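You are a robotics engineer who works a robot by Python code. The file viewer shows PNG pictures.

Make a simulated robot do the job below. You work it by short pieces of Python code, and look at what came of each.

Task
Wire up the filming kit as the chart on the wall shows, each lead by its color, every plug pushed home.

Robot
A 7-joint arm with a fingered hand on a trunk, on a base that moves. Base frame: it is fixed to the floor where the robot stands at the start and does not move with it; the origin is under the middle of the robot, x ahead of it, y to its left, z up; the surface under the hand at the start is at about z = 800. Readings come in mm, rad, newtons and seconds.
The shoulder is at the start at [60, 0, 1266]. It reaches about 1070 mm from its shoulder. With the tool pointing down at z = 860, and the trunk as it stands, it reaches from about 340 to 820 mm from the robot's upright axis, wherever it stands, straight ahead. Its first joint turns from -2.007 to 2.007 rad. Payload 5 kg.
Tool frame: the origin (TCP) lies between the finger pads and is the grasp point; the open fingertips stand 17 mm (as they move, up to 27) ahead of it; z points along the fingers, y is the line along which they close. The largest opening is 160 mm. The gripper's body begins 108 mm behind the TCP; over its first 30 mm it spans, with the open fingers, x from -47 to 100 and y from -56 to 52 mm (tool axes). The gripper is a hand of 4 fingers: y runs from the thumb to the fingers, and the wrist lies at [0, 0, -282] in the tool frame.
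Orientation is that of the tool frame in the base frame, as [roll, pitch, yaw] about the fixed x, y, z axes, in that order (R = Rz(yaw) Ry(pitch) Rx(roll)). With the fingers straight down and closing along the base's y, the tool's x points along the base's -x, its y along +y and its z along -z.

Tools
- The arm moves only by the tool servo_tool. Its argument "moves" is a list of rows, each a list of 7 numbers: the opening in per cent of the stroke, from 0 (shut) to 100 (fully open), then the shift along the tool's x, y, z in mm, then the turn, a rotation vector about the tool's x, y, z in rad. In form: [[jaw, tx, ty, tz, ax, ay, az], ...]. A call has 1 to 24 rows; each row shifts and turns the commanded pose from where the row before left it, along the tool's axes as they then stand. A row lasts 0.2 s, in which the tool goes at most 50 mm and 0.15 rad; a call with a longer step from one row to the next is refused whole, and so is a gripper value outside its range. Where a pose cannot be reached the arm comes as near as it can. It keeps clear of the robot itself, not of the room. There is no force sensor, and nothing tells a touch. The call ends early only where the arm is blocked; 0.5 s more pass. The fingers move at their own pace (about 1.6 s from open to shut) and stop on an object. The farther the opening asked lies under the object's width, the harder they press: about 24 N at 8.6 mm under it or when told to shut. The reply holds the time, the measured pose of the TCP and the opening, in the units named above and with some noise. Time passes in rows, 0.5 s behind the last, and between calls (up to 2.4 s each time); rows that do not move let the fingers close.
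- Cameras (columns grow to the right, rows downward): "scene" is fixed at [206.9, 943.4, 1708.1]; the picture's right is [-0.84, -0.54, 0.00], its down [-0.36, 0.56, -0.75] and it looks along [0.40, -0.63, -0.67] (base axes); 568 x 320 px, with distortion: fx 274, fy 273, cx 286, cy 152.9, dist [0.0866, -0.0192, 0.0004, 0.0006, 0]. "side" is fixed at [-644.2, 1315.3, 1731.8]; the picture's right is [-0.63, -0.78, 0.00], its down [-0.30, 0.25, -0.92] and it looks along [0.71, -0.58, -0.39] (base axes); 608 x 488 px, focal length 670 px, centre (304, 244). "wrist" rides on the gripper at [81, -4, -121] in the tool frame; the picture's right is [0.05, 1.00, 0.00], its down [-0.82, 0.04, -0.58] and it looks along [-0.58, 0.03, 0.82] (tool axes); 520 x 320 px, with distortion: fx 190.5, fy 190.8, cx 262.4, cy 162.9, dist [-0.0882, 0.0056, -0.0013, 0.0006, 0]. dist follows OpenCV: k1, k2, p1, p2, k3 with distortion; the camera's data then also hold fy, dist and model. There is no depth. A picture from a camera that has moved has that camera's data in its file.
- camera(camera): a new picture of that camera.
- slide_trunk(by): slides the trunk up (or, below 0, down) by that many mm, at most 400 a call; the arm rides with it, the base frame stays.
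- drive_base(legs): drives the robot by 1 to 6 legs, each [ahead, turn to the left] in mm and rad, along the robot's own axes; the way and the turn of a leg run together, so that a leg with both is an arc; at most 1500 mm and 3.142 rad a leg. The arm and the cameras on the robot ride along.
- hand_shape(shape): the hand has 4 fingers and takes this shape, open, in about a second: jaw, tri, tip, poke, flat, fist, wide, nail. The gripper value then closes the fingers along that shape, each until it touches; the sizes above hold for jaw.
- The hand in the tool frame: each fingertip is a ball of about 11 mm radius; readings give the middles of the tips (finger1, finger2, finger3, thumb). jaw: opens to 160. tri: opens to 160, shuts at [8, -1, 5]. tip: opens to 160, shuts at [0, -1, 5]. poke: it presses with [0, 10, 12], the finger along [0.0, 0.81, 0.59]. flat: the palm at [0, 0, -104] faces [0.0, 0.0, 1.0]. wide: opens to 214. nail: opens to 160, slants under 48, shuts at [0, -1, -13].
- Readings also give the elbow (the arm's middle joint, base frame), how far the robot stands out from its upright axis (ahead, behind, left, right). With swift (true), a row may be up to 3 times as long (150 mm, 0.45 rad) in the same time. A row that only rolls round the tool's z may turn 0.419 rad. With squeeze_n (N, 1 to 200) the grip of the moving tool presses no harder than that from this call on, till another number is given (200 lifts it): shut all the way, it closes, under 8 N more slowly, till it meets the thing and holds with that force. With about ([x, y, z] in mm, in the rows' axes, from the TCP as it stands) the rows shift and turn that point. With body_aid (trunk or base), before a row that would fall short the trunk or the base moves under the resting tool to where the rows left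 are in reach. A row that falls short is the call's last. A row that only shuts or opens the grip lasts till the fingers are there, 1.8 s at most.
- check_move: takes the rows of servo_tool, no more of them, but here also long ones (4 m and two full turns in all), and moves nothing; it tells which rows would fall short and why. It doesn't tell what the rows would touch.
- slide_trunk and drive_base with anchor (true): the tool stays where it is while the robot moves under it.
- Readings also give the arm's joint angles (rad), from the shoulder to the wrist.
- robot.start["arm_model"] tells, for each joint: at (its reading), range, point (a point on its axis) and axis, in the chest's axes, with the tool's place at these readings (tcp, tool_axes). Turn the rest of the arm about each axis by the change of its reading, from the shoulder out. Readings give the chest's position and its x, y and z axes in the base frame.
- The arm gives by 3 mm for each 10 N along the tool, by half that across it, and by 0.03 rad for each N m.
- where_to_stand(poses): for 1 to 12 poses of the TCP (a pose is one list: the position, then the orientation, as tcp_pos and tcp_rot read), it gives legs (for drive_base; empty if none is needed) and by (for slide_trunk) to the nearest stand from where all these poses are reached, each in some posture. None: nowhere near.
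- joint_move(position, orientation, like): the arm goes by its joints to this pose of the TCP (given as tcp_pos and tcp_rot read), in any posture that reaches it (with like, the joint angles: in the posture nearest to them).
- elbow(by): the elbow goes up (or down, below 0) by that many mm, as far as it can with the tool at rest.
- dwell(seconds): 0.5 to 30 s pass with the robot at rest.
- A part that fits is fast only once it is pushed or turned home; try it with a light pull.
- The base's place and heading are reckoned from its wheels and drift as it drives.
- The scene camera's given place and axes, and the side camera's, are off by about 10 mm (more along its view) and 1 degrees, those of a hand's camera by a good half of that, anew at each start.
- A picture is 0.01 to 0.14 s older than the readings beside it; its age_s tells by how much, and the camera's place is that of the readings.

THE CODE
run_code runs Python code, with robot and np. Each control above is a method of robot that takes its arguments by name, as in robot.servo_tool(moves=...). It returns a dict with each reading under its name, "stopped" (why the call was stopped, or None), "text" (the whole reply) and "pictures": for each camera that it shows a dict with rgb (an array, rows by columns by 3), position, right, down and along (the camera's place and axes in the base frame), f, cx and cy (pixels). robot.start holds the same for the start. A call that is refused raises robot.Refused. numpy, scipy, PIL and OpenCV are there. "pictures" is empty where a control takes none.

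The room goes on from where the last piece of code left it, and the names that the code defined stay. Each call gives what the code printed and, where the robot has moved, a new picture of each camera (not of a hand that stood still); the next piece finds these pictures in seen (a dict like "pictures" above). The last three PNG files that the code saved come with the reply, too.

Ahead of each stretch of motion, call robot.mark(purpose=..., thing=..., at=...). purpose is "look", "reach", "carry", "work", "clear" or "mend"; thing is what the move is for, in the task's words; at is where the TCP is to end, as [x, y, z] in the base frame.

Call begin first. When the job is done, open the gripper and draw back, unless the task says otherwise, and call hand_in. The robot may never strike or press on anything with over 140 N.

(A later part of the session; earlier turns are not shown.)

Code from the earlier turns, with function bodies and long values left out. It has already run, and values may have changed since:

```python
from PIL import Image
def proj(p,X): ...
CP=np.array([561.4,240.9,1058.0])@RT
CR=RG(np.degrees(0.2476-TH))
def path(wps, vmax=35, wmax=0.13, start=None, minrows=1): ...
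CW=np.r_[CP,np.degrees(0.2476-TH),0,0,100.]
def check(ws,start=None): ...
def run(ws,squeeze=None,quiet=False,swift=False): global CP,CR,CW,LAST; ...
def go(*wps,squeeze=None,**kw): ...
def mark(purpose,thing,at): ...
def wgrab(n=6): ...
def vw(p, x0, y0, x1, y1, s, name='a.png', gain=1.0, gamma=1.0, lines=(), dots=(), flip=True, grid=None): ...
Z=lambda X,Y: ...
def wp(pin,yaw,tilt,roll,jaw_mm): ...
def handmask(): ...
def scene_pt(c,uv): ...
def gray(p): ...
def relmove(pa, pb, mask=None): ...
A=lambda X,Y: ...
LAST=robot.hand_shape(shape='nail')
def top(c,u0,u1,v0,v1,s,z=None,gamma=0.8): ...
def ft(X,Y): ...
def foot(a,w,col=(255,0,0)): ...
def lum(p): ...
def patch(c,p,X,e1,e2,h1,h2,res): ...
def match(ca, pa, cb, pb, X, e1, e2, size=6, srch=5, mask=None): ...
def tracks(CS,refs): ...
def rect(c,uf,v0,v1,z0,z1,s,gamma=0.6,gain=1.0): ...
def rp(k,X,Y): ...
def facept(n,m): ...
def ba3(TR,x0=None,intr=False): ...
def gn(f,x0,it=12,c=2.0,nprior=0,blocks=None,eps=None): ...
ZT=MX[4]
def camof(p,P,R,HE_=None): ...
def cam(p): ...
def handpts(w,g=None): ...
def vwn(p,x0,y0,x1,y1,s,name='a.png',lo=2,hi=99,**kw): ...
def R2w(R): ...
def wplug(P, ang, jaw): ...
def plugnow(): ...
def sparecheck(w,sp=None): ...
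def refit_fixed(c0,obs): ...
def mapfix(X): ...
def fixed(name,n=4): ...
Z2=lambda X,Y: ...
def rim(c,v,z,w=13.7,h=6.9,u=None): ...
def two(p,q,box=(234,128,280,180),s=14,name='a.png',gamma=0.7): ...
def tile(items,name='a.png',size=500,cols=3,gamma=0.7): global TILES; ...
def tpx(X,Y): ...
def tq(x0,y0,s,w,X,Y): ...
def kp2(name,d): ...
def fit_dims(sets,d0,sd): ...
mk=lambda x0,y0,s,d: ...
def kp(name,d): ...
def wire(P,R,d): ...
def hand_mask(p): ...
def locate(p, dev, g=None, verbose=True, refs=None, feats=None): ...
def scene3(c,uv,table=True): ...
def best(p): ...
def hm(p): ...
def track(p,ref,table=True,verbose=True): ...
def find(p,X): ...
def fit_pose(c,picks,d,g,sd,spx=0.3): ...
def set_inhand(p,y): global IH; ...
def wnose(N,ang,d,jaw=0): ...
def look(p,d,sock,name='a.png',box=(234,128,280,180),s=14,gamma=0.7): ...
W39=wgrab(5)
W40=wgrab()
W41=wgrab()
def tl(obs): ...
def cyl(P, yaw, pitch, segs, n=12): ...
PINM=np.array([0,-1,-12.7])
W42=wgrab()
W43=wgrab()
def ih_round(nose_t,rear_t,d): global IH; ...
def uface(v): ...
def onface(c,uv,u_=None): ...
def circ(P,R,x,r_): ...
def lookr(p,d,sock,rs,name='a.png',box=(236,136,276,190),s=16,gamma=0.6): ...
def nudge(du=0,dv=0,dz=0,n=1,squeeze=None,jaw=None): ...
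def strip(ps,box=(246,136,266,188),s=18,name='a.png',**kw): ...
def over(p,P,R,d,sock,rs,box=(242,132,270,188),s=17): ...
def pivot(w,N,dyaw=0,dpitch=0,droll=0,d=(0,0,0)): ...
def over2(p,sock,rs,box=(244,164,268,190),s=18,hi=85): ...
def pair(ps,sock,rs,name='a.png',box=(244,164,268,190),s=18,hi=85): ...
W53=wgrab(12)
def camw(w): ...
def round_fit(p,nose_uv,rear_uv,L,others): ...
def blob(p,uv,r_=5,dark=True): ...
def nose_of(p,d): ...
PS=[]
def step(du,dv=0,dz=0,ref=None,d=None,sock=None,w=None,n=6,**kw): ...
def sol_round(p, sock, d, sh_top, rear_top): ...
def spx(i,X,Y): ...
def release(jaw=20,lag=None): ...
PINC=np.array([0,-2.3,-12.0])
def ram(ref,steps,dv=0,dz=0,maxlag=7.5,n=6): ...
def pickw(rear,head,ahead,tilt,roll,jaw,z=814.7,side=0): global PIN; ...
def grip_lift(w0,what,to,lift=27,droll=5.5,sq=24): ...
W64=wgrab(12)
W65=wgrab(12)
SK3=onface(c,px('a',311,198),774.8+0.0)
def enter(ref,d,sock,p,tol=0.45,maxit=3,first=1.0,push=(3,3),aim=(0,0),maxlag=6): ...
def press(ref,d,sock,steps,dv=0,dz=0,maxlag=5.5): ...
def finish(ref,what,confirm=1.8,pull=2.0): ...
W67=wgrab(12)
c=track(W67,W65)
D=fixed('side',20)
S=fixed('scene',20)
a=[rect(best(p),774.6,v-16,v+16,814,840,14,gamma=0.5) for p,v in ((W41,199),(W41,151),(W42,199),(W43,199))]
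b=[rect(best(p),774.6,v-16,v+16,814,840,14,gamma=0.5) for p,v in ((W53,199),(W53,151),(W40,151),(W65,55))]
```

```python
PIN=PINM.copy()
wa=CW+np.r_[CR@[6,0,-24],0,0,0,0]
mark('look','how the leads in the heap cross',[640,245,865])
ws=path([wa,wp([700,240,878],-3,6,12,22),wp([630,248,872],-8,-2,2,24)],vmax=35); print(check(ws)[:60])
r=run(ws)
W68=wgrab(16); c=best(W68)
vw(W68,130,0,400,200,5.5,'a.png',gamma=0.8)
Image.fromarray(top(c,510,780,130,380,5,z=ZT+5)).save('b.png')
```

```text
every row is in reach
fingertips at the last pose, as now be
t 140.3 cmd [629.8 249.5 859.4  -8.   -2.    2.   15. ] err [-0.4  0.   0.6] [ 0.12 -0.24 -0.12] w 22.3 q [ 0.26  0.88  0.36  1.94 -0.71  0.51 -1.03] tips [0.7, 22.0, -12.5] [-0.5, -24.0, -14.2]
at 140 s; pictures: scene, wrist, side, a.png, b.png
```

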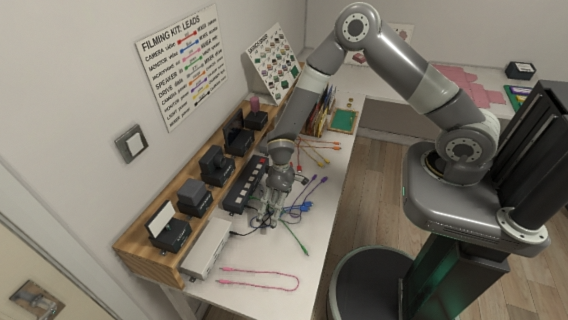

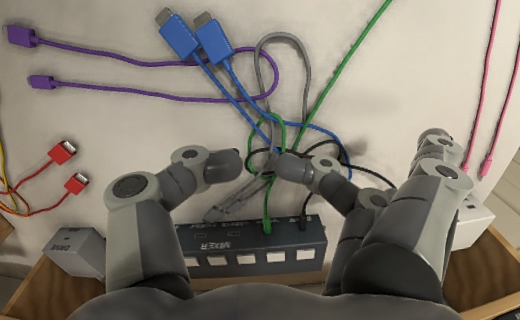

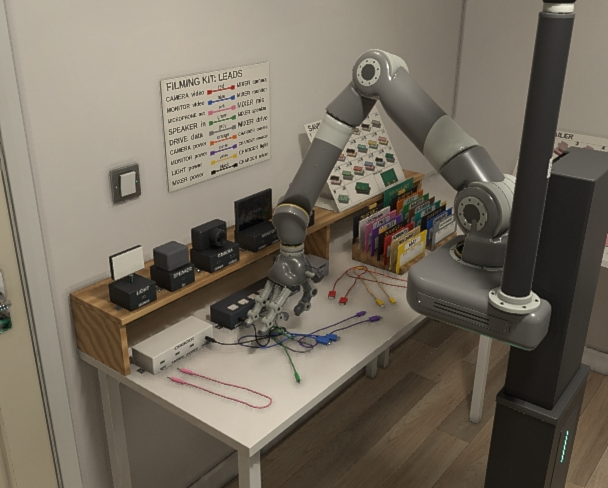

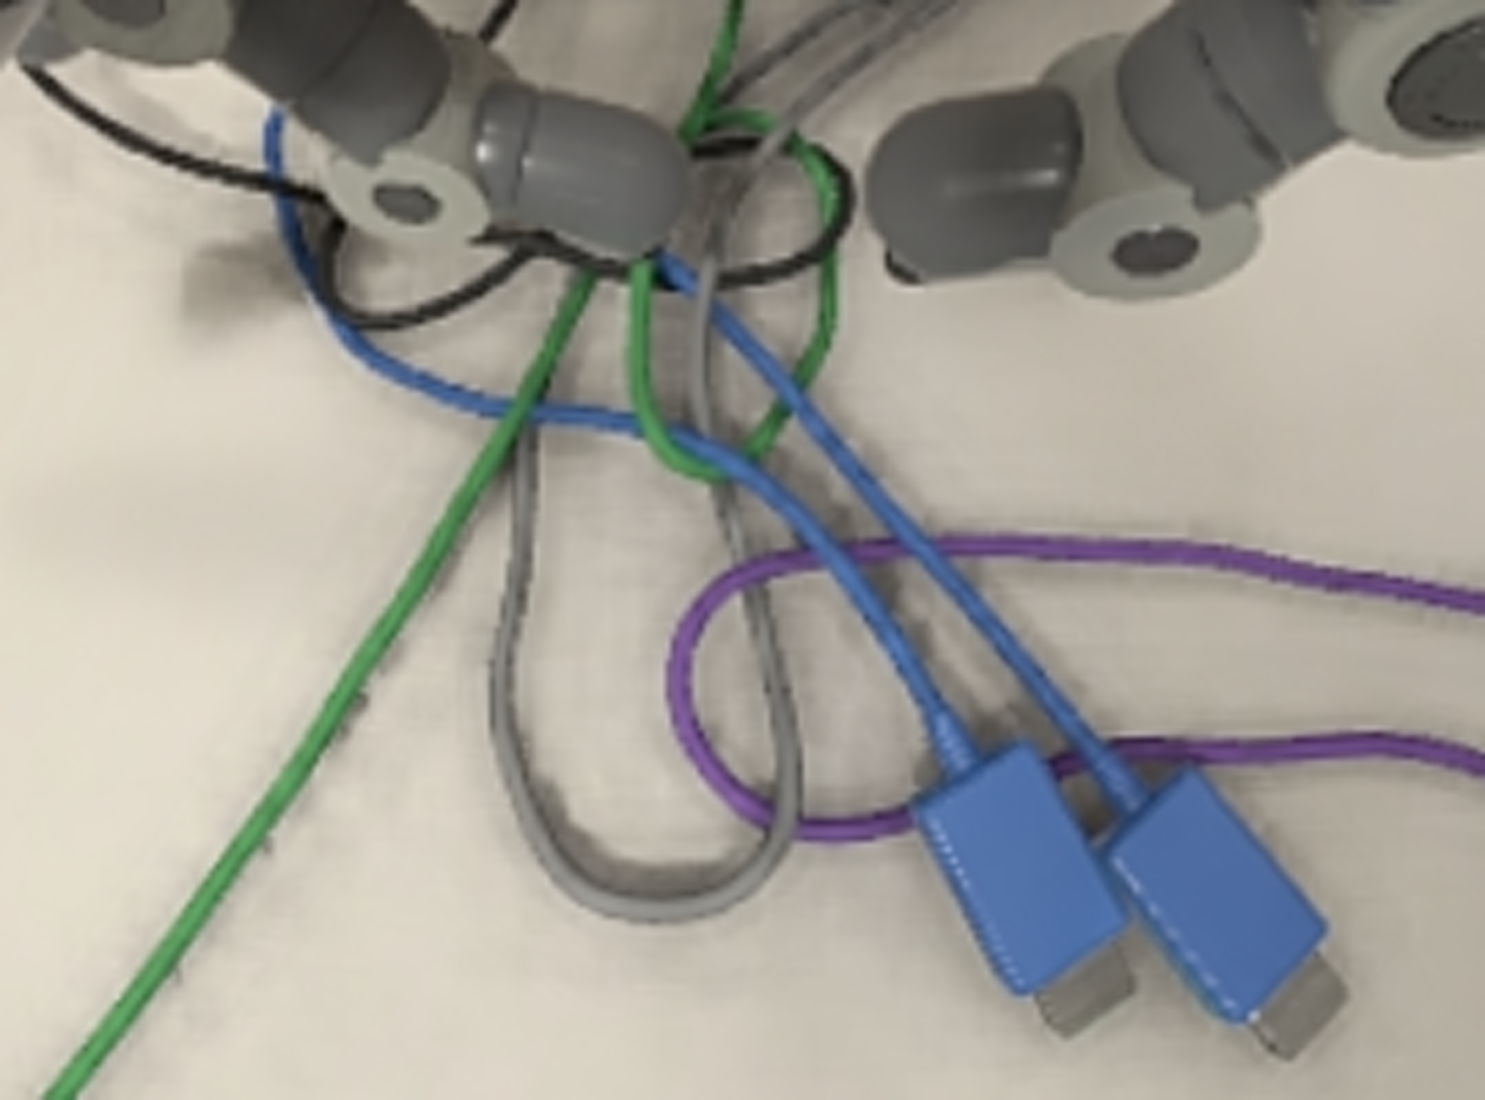

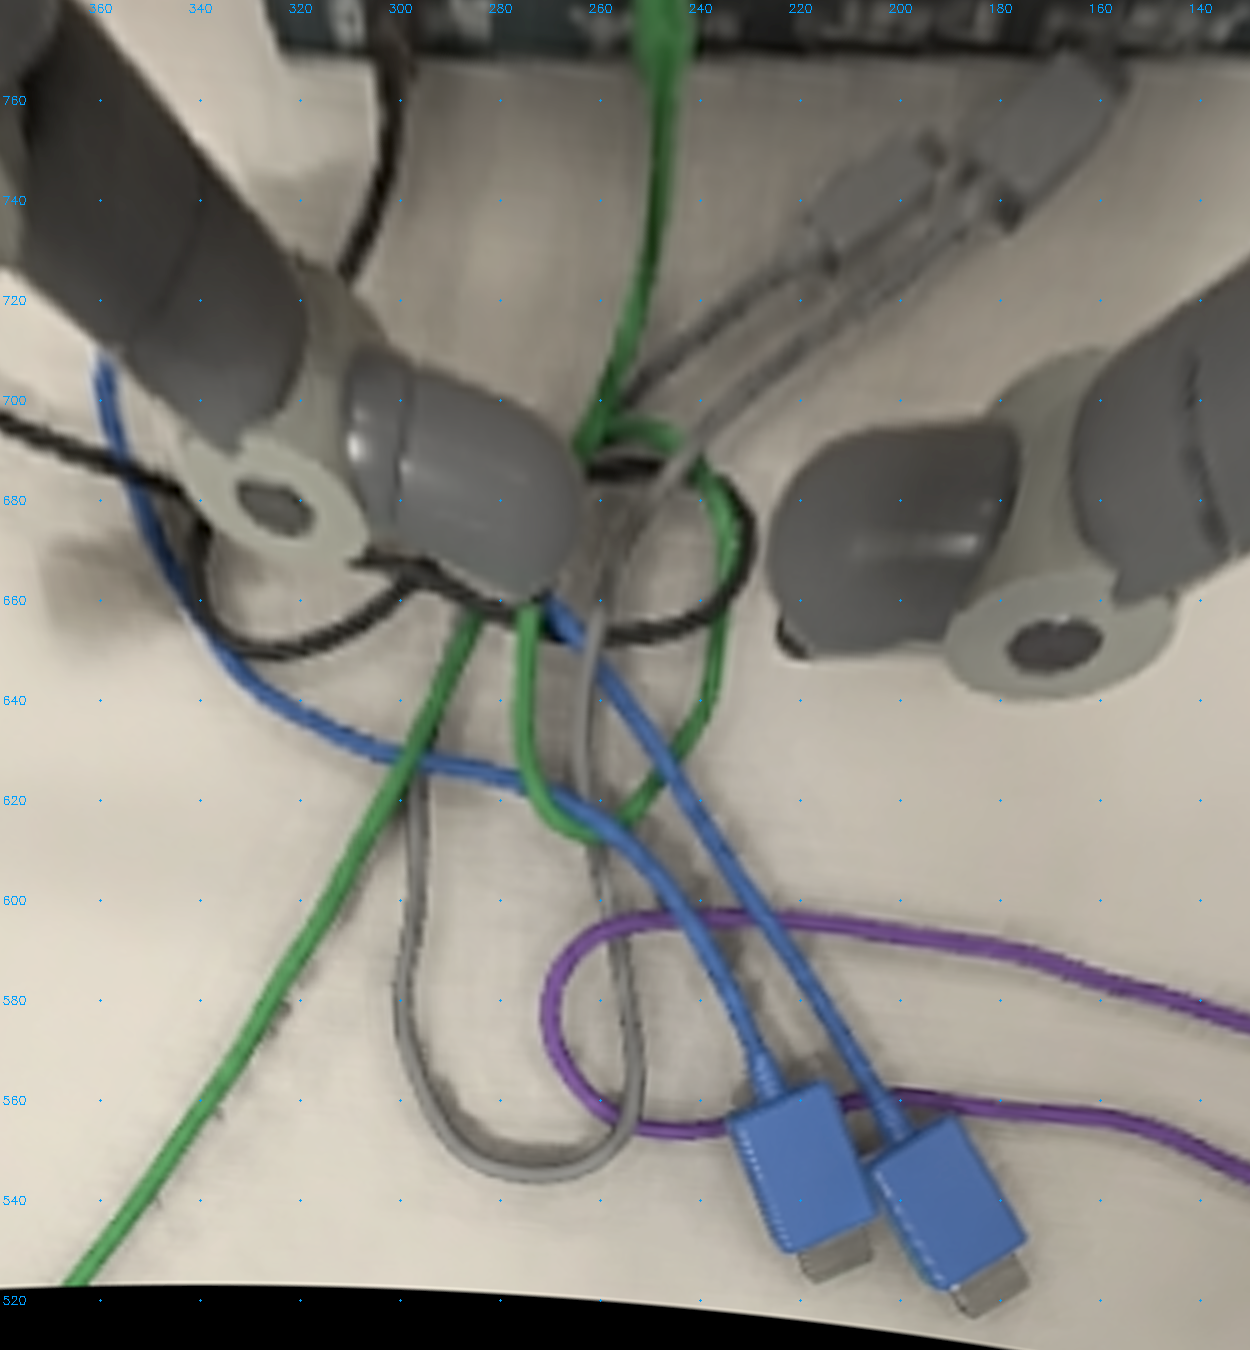

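```python
res=[]
for k,p in list(globals().items()):
    if isinstance(p,dict) and 'img' in p and 'CP' in p:
        try:
            c=best(p); X=np.array([710,-190,806.]); d=X-c['position']
            if d@c['along']<30: continue
            q=proj(c,X)
            if 0<q[0]<520 and 0<q[1]<320 and np.degrees(np.arccos(d@c['along']/np.linalg.norm(d)))<62: res.append((k,q.round(0),np.linalg.norm(d).round(0)))
        except Exception as e: pass
print(res)
S=fixed('scene',30); D=fixed('side',30)
vw(D,325,255,405,315,16,'a.png',flip=False,gamma=0.8); vw(S,280,125,345,180,18,'b.png',flip=False,gamma=0.8);
```

```text
[('W1', array([128., 126.]), np.float64(518.0)), ('W2', array([150., 184.]), np.float64(453.0)), ('tc', array([128., 251.]), np.float64(408.0)), ('W3', array([131., 199.]), np.float64(435.0)), ('c3', array([131., 199.]), np.float64(435.0)), ('W4', array([127., 201.]), np.float64(435.0)), ('c4', array([127., 201.]), np.float64(435.0)), ('W5', array([128., 204.]), np.float64(434.0)), ('c5', array([128., 204.]), np.float64(434.0)), ('W6', array([129., 206.]), np.float64(427.0)), ('c6', array([129., 206.]), np.float64(427.0)), ('W7', array([129., 201.]), np.float64(429.0)), ('c7', array([129., 201.]), np.float64(429.0)), ('W8', array([131., 205.]), np.float64(424.0)), ('c8', array([131., 205.]), np.float64(424.0)), ('W9', array([134., 196.]), np.float64(424.0)), ('c9', array([134., 196.]), np.float64(424.0)), ('W10', array([136., 205.]), np.float64(421.0)), ('W11', array([136., 205.]), np.float64(421.0)), ('W12', array([141., 195.]), np.float64(428.0)), ('c12', array([141., 195.]), np.float64(428.0)), ('W13', array([128., 251.]), np.float64(408.0)), ('c13', array([128., 251.]), np.float64(408.0)), ('W14', array([144., 228.]), np.float64(419.0)), ('c14', array([144.,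 228.]), np.float64(419.0)), ('W15', array([144., 227.]), np.float64(420.0)), ('W16', array([144., 227.]), np.float64(420.0)), ('W17', array([146., 216.]), np.float64(425.0)), ('c', array([  6., 202.]), np.float64(508.0)), ('W68', array([  6., 202.]), np.float64(508.0))]
at 140 s; pictures: a.png, b.png
```

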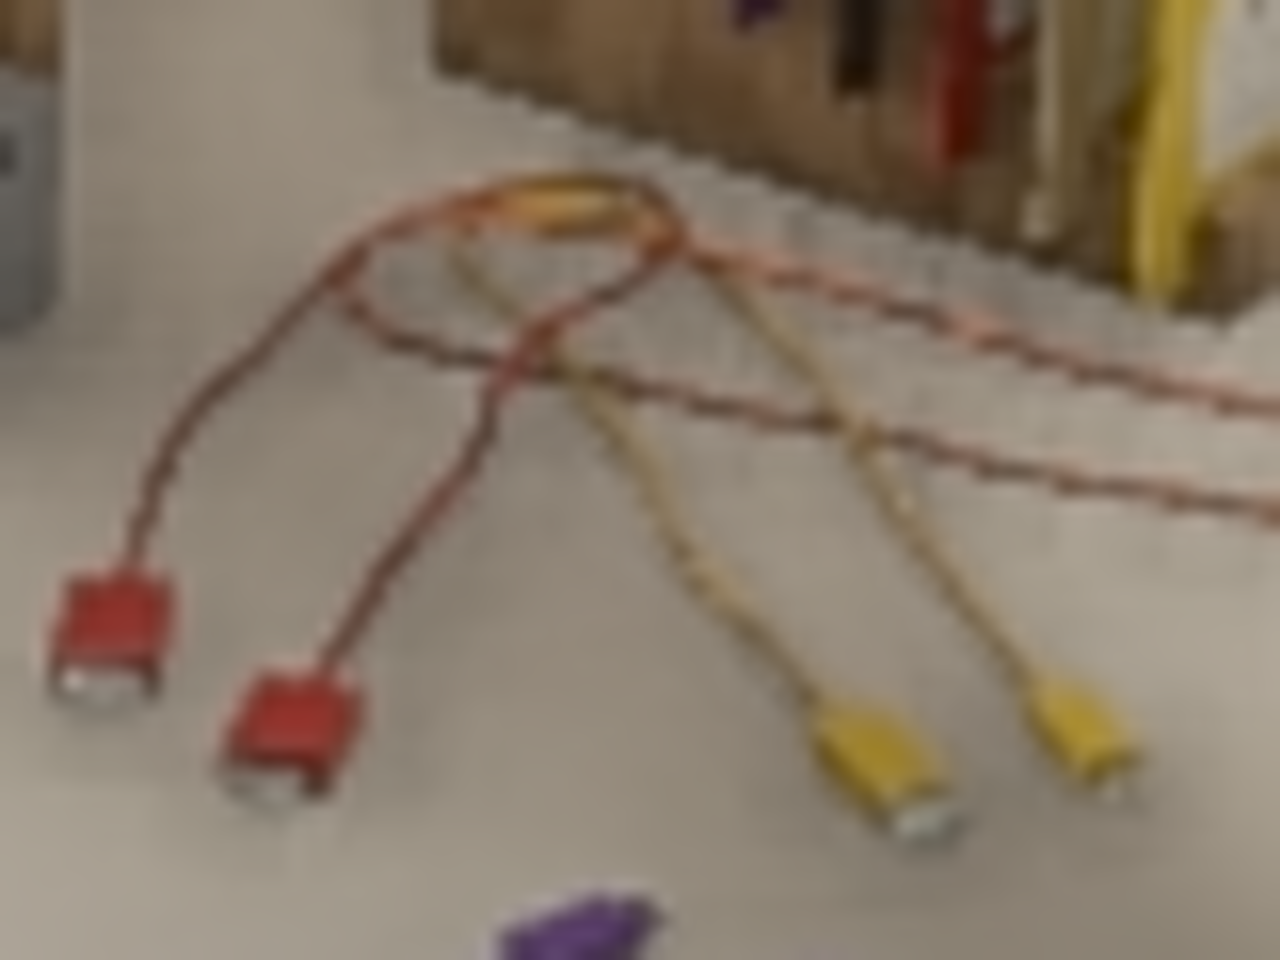

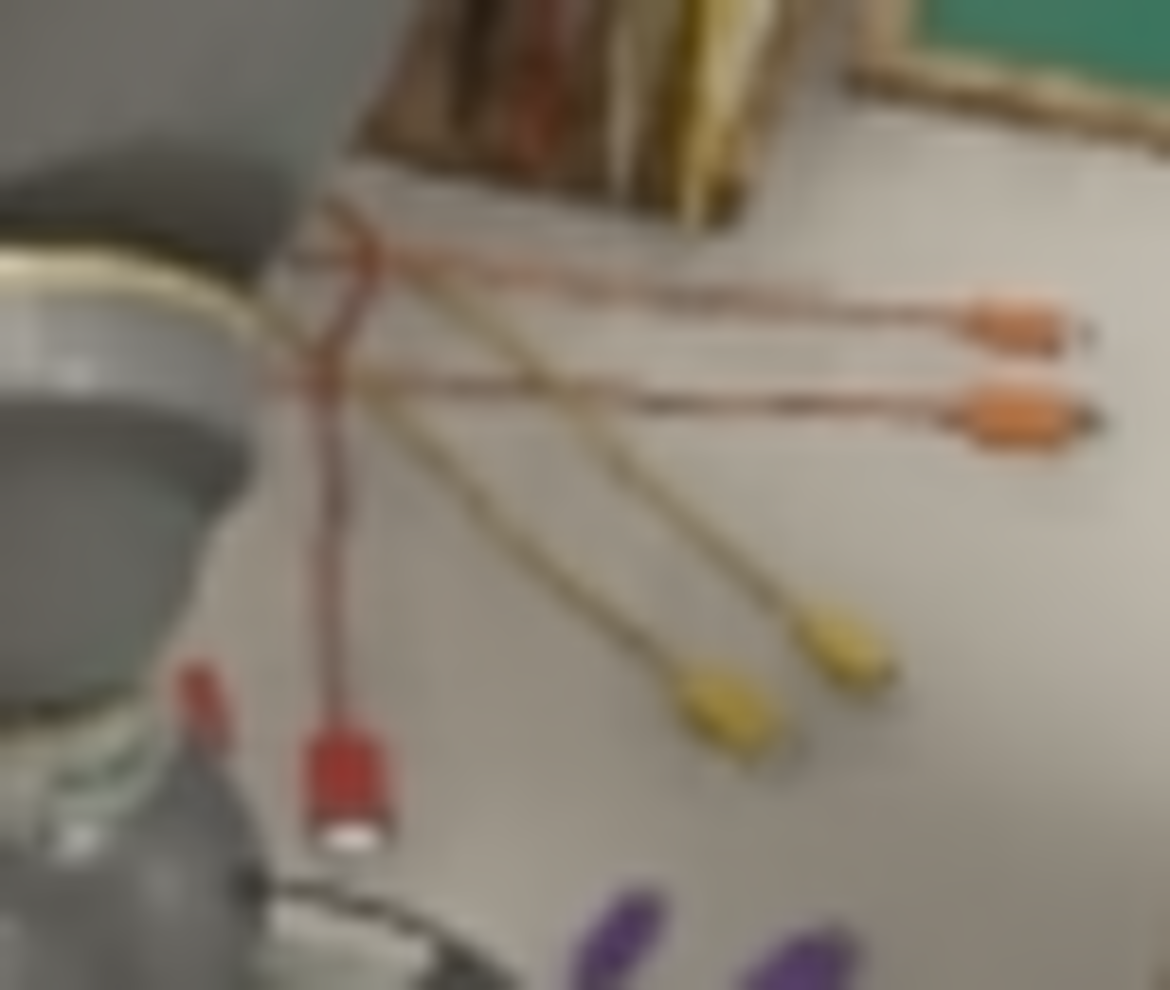

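```python
PIN=PINM.copy()
mark('reach','purple lead big plug',[510,45,803])
ws=path([wp([560,140,872],-60,7,3,26),wp([514,54,845],-103,12,4,26)],vmax=40); print(check(ws)[:60])
r=run(ws)
W69=wgrab(12); c=best(W69)
Image.fromarray(top(c,470,590,-10,90,9,z=ZT+7.7)).save('a.png')
Image.fromarray(top(c,600,770,-260,-90,6,z=ZT+5)).save('b.png')
```

```text
every row is in reach
fingertips at the last pose, as now be
t 143.7 cmd [ 515.2   51.   832.7 -103.    12.     4.    16.2] err [-0.8  0.4  0.7] [-0.01 -0.01  0.06] w 23.9 q [-0.01  0.86 -0.28  2.26  0.   -0.01  0.08] tips [0.0, 22.7, -10.6] [-0.1, -24.2, -14.4]
at 144 s; pictures: scene, wrist, side, a.png, b.png
```

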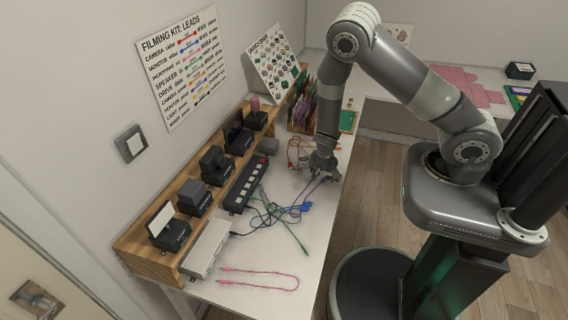

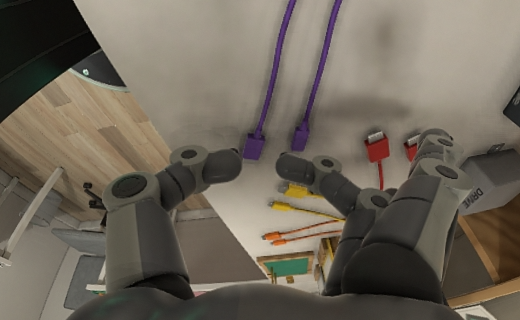

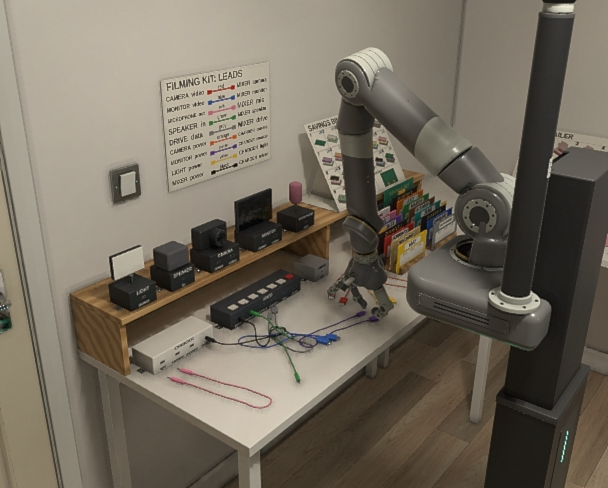

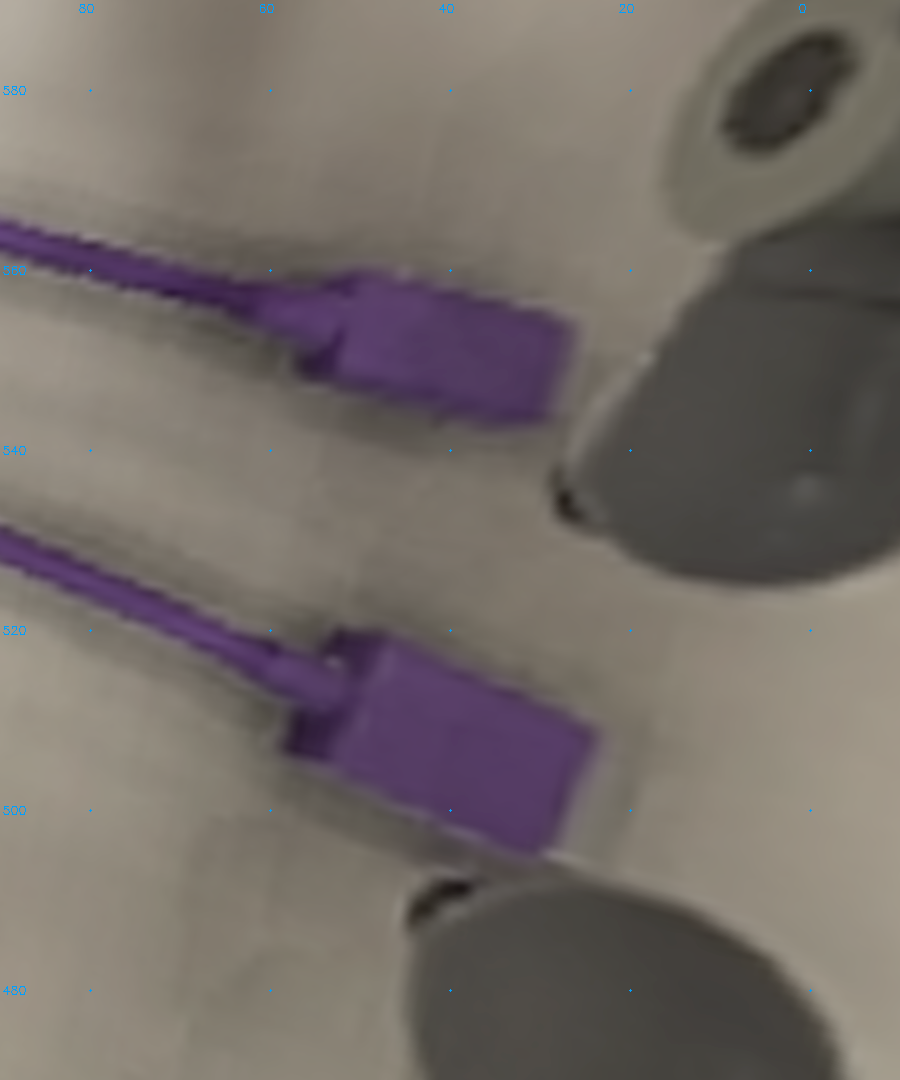

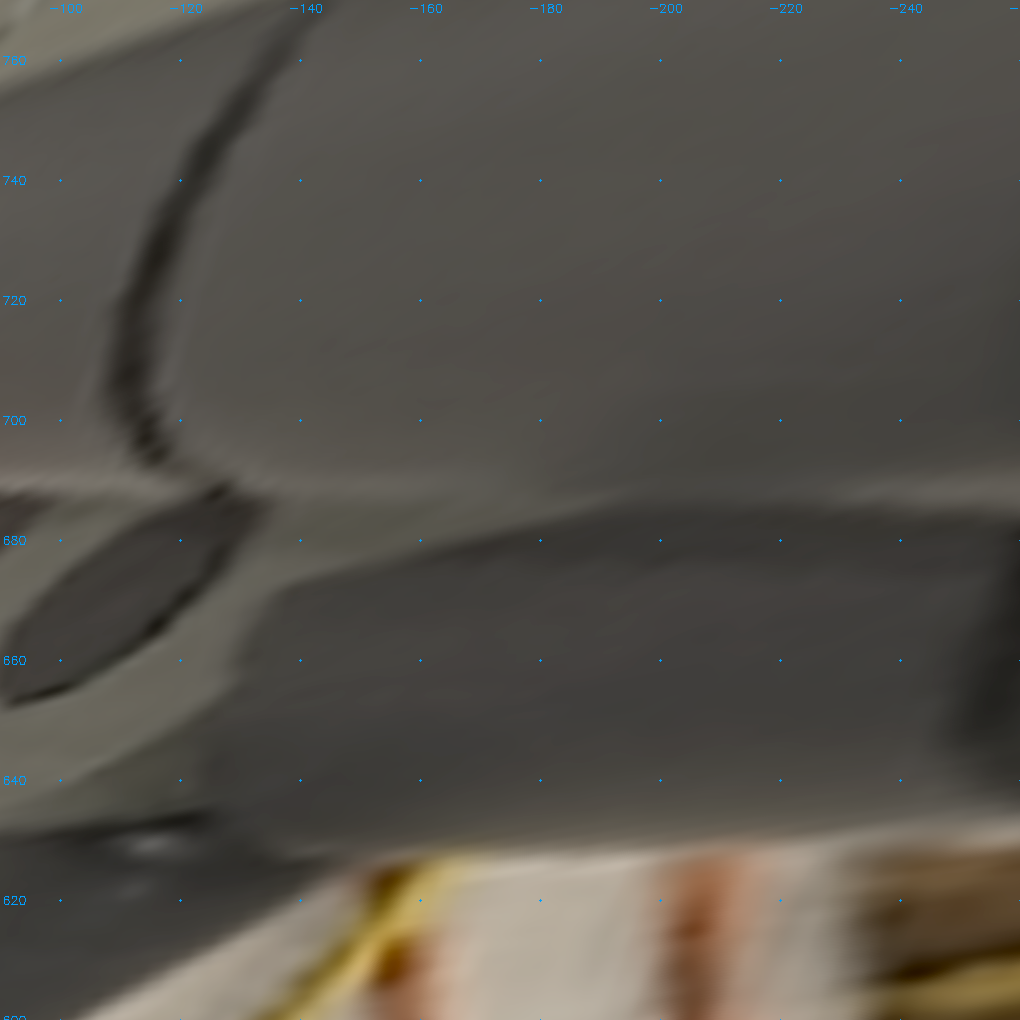

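```python
w0=pickw([512.7,50],-114.9,6.5,12,3.5,25,z=814.5)
go(w0+[0,0,12,0,0,0.5,0],w0,vmax=14)
Wp=wgrab(6)
r=grip_lift(w0,'purple big plug out of the heap, to CHARGER monitor',[735,465,826])
W70=wgrab(12); c=best(W70); print(r['fingertips'])
two(Wp,W70,box=(235,130,285,195),s=14)
D=fixed('side',8); q=proj(D,CP); vw(D,q[0]-30,q[1]-25,q[0]+30,q[1]+25,18,'c.png',flip=False,gamma=0.8);
```

```text
t 145.0 cmd [ 511.6   40.6  802.2 -114.9   12.     3.5   15.6] err [ 1.1 -1.   1.3] [-0.25 -0.39 -0.03] w 24.1 q [ 0.02  0.95 -0.27  2.18  0.1   0.02  0.18] tips [0.0, 22.7, -10.6] [-0.1, -24.2, -14.4]
t 146.3 cmd [ 511.6   40.6  802.2 -114.9   12.     3.5    0. ] err [1.  0.4 0.7] [-0.21 -0.71 -0.09] w 10.2 q [ 0.02  0.95 -0.27  2.19  0.1   0.01  0.18] tips [-0.1, 14.2, -11.9] [0.2, -18.6, -15.0]
t 147.6 cmd [ 511.6   40.6  829.2 -114.9   12.     9.     0. ] err [-0.3  0.9 -0.3] [ 0.17 -0.15 -0.22] w 7.9 q [-0.03  0.88 -0.3   2.28  0.14 -0.1   0.22] tips [0.1, 13.8, -11.0] [0.2, -18.6, -15.0]
[[30.5, 104.7, 0.2], [0.1, 13.8, -11.0], [-30.6, 98.3, 2.7], [0.2, -18.6, -15.0]]
at 148 s; pictures: scene, wrist, side, a.png, c.png
```

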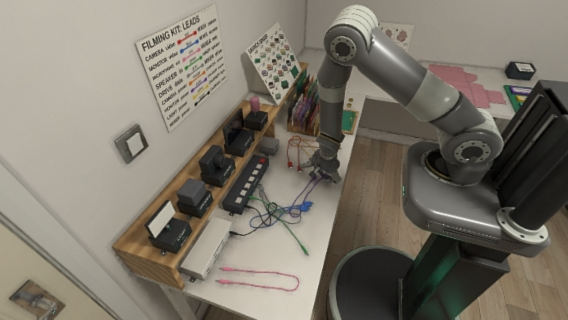

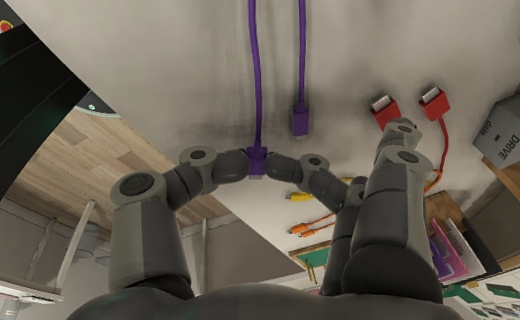

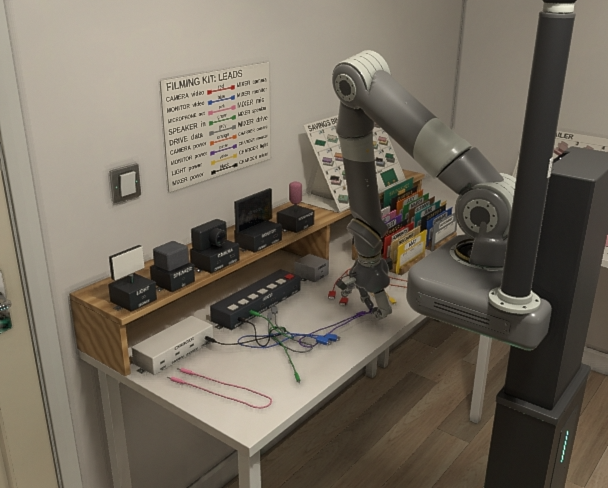

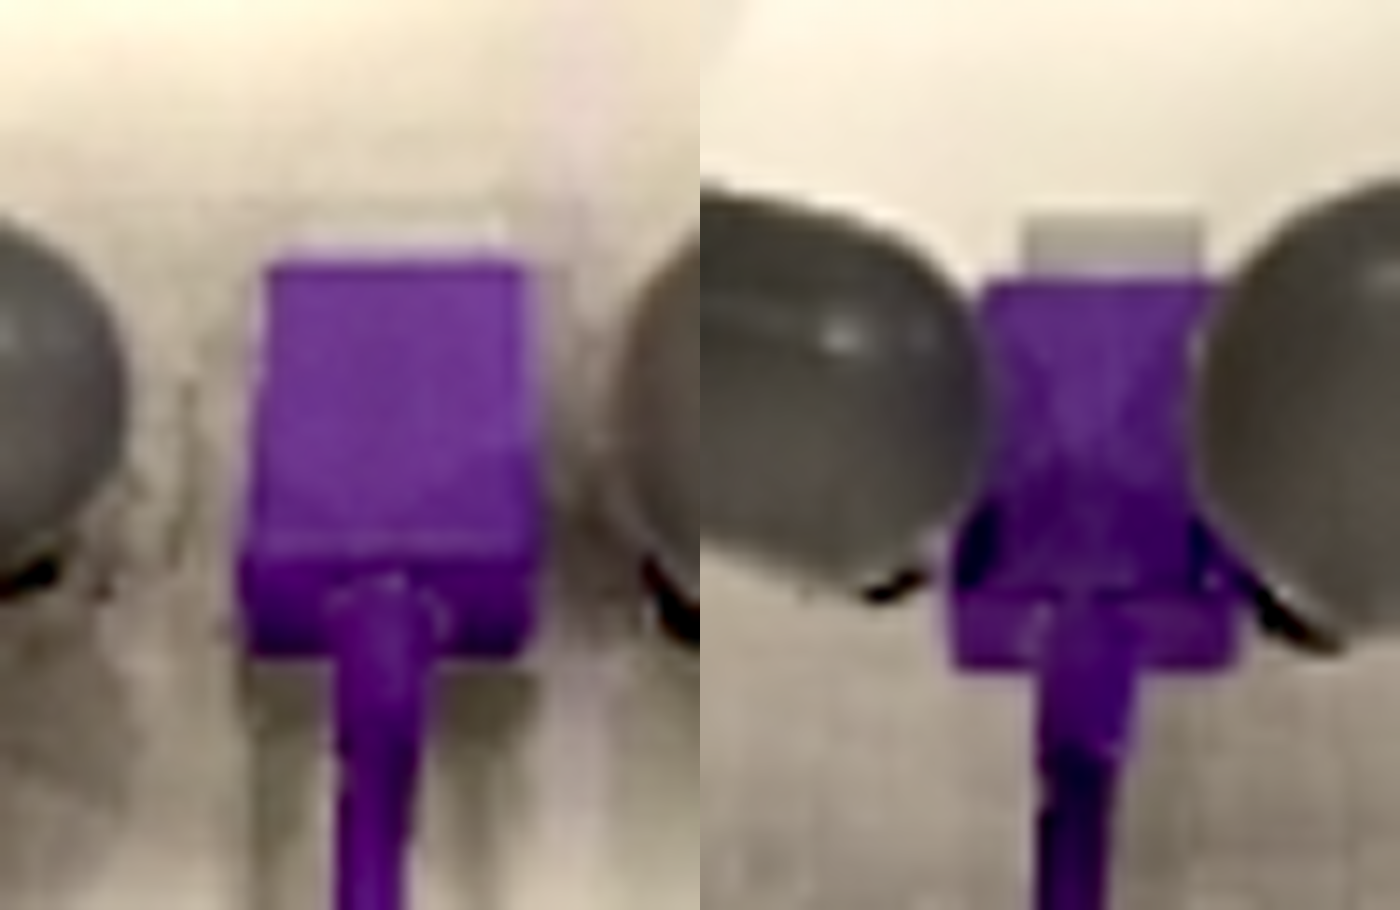

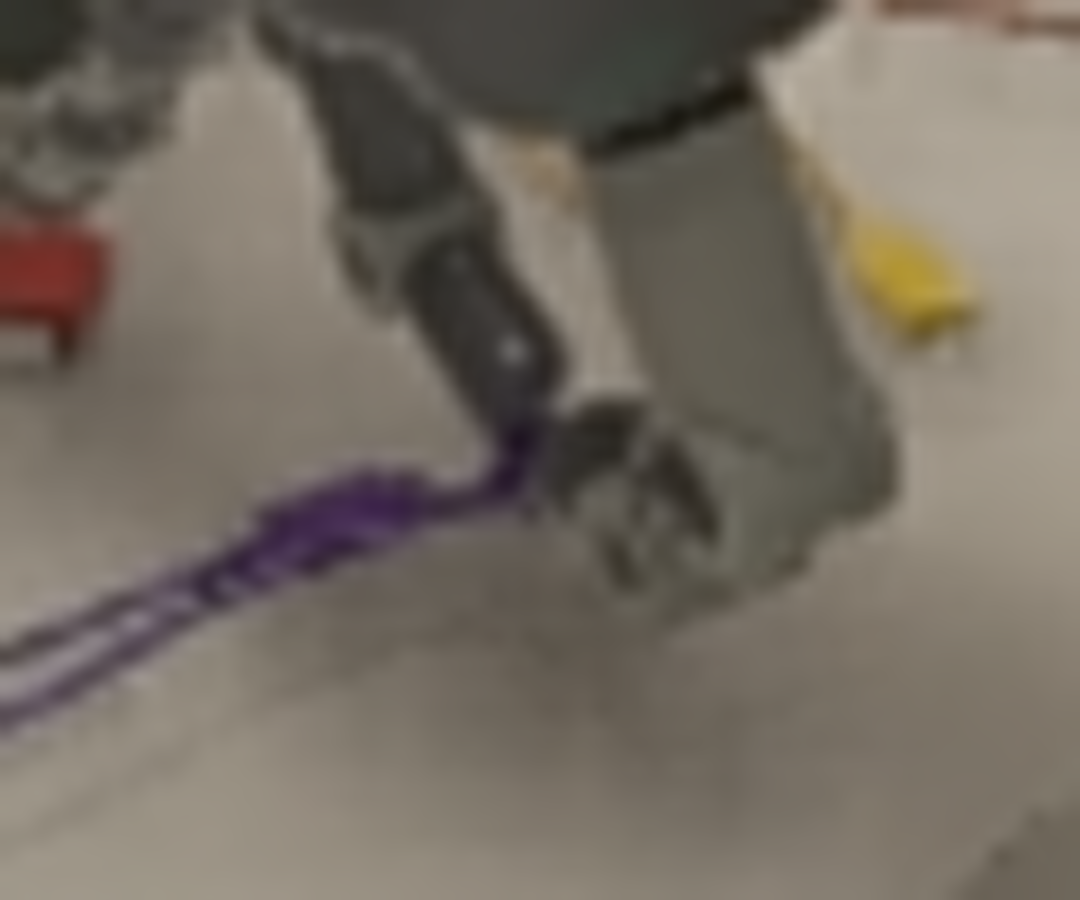

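```python
PIN=PINC.copy()
wl=[wp([478,105,925],-95,8,5,0),wp([470,240,995],-60,6,4,0),wp([480,380,1050],-30,5,3,0)]
ws=path(wl,vmax=28); print(len(ws),check(ws)[:300])
r=run(ws)
S=fixed('scene',8); D=fixed('side',8)
vw(D,190,200,400,400,6,'a.png',flip=False,gamma=0.8); vw(S,230,170,340,280,10,'b.png',flip=False,gamma=0.8);
```

```text
16 every row is in reach
fingertips at the last pose, as now bent (base frame): [[384.0, 593.0, 1041.0], [385.0, 496.0, 1050.0], [440.0, 568.0, 1042.0], [375.0, 464.0, 1051.0]]
t 151.3 cmd [ 482.4  382.  1038.2  -30.     5.     3.     0. ] err [ 0.3  0.3 -1.1] [ 0.05 -0.15  0.04] w 5.8 q [-0.36  0.21  0.15  2.4  -0.31  0.52 -0.49] tips [0.1, 13.8, -11.0] [0.1, -17.8, -12.1]
at 152 s; pictures: scene, wrist, side, a.png, b.png
```

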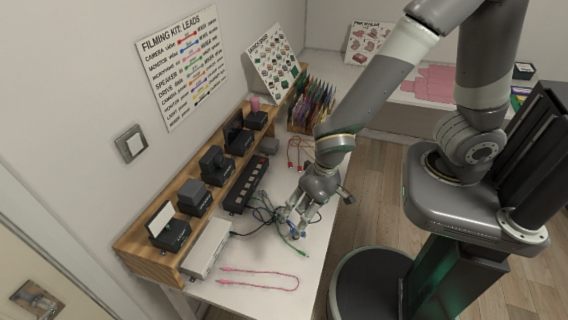

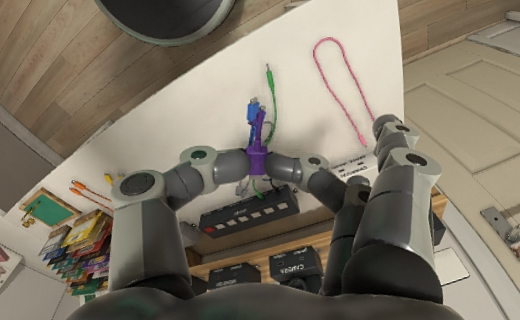

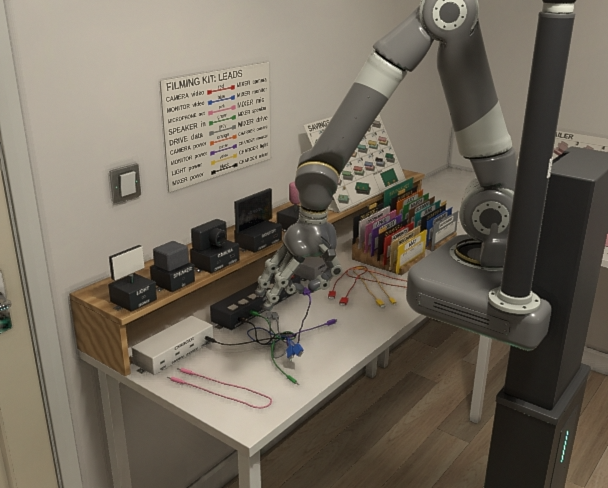

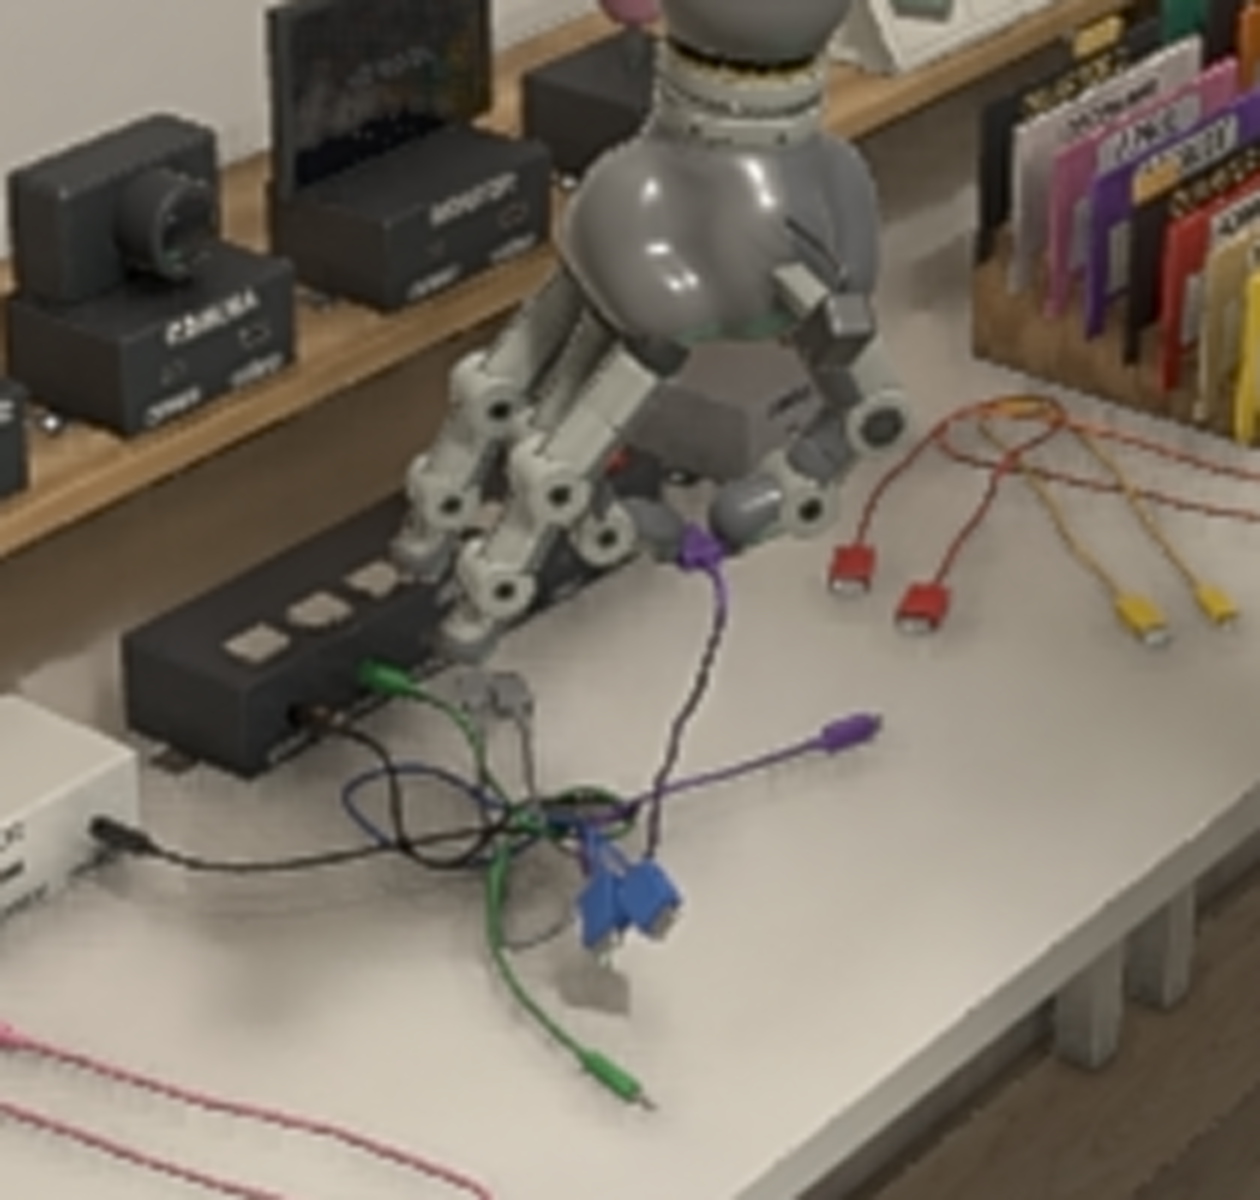

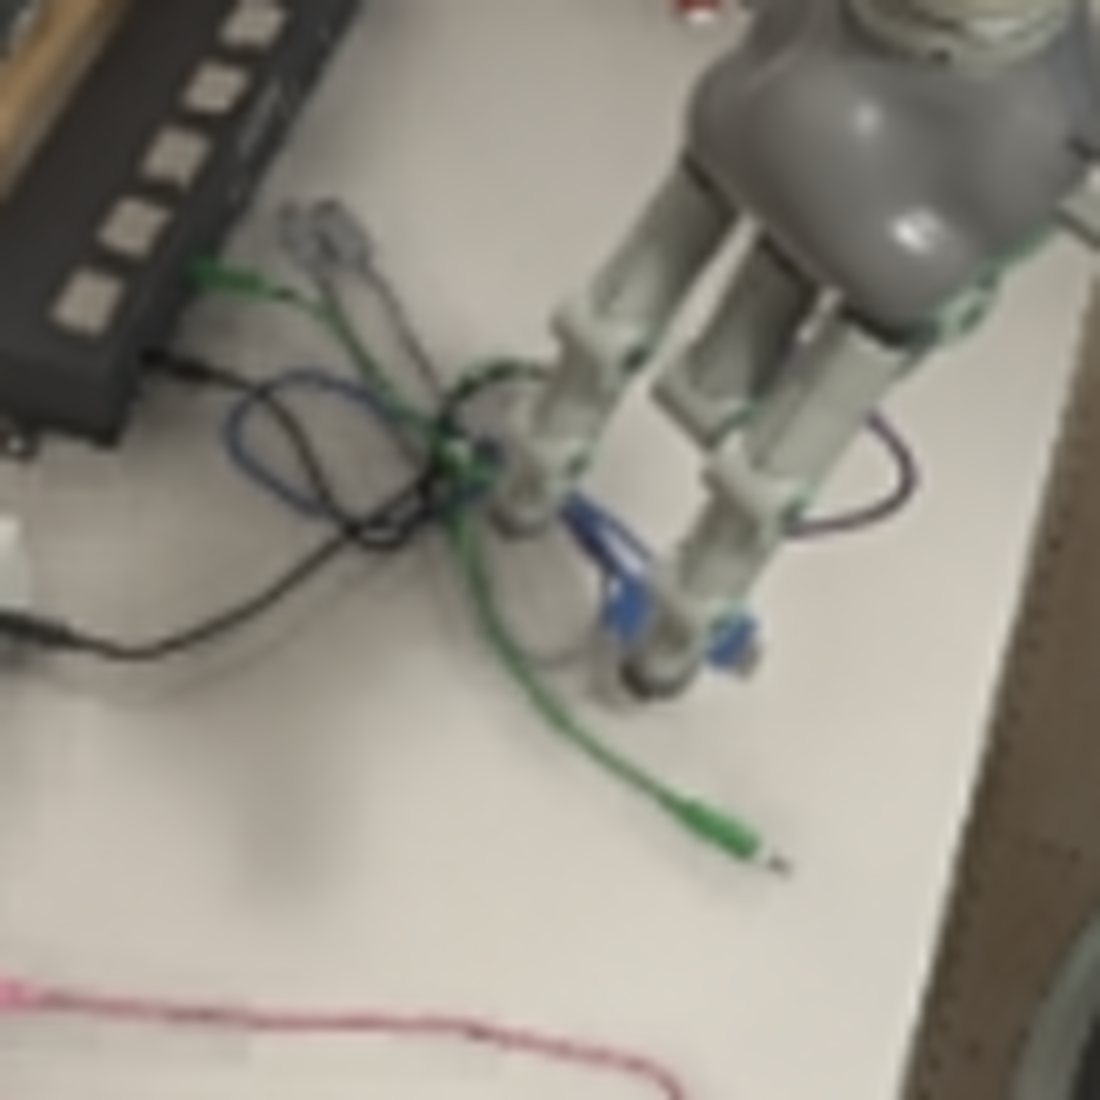

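```python
W71=wgrab(12); c=best(W71); print(LAST['fingertips'])
vw(W71,215,55,305,205,8,'a.png',gamma=0.8)
vw(D,262,275,325,385,11,'b.png',flip=False,gamma=0.8);
```

```text
[[30.5, 97.3, 4.0], [0.1, 13.8, -11.0], [-29.3, 94.5, 4.0], [0.1, -17.8, -12.1]]
at 152 s; pictures: a.png, b.png
```

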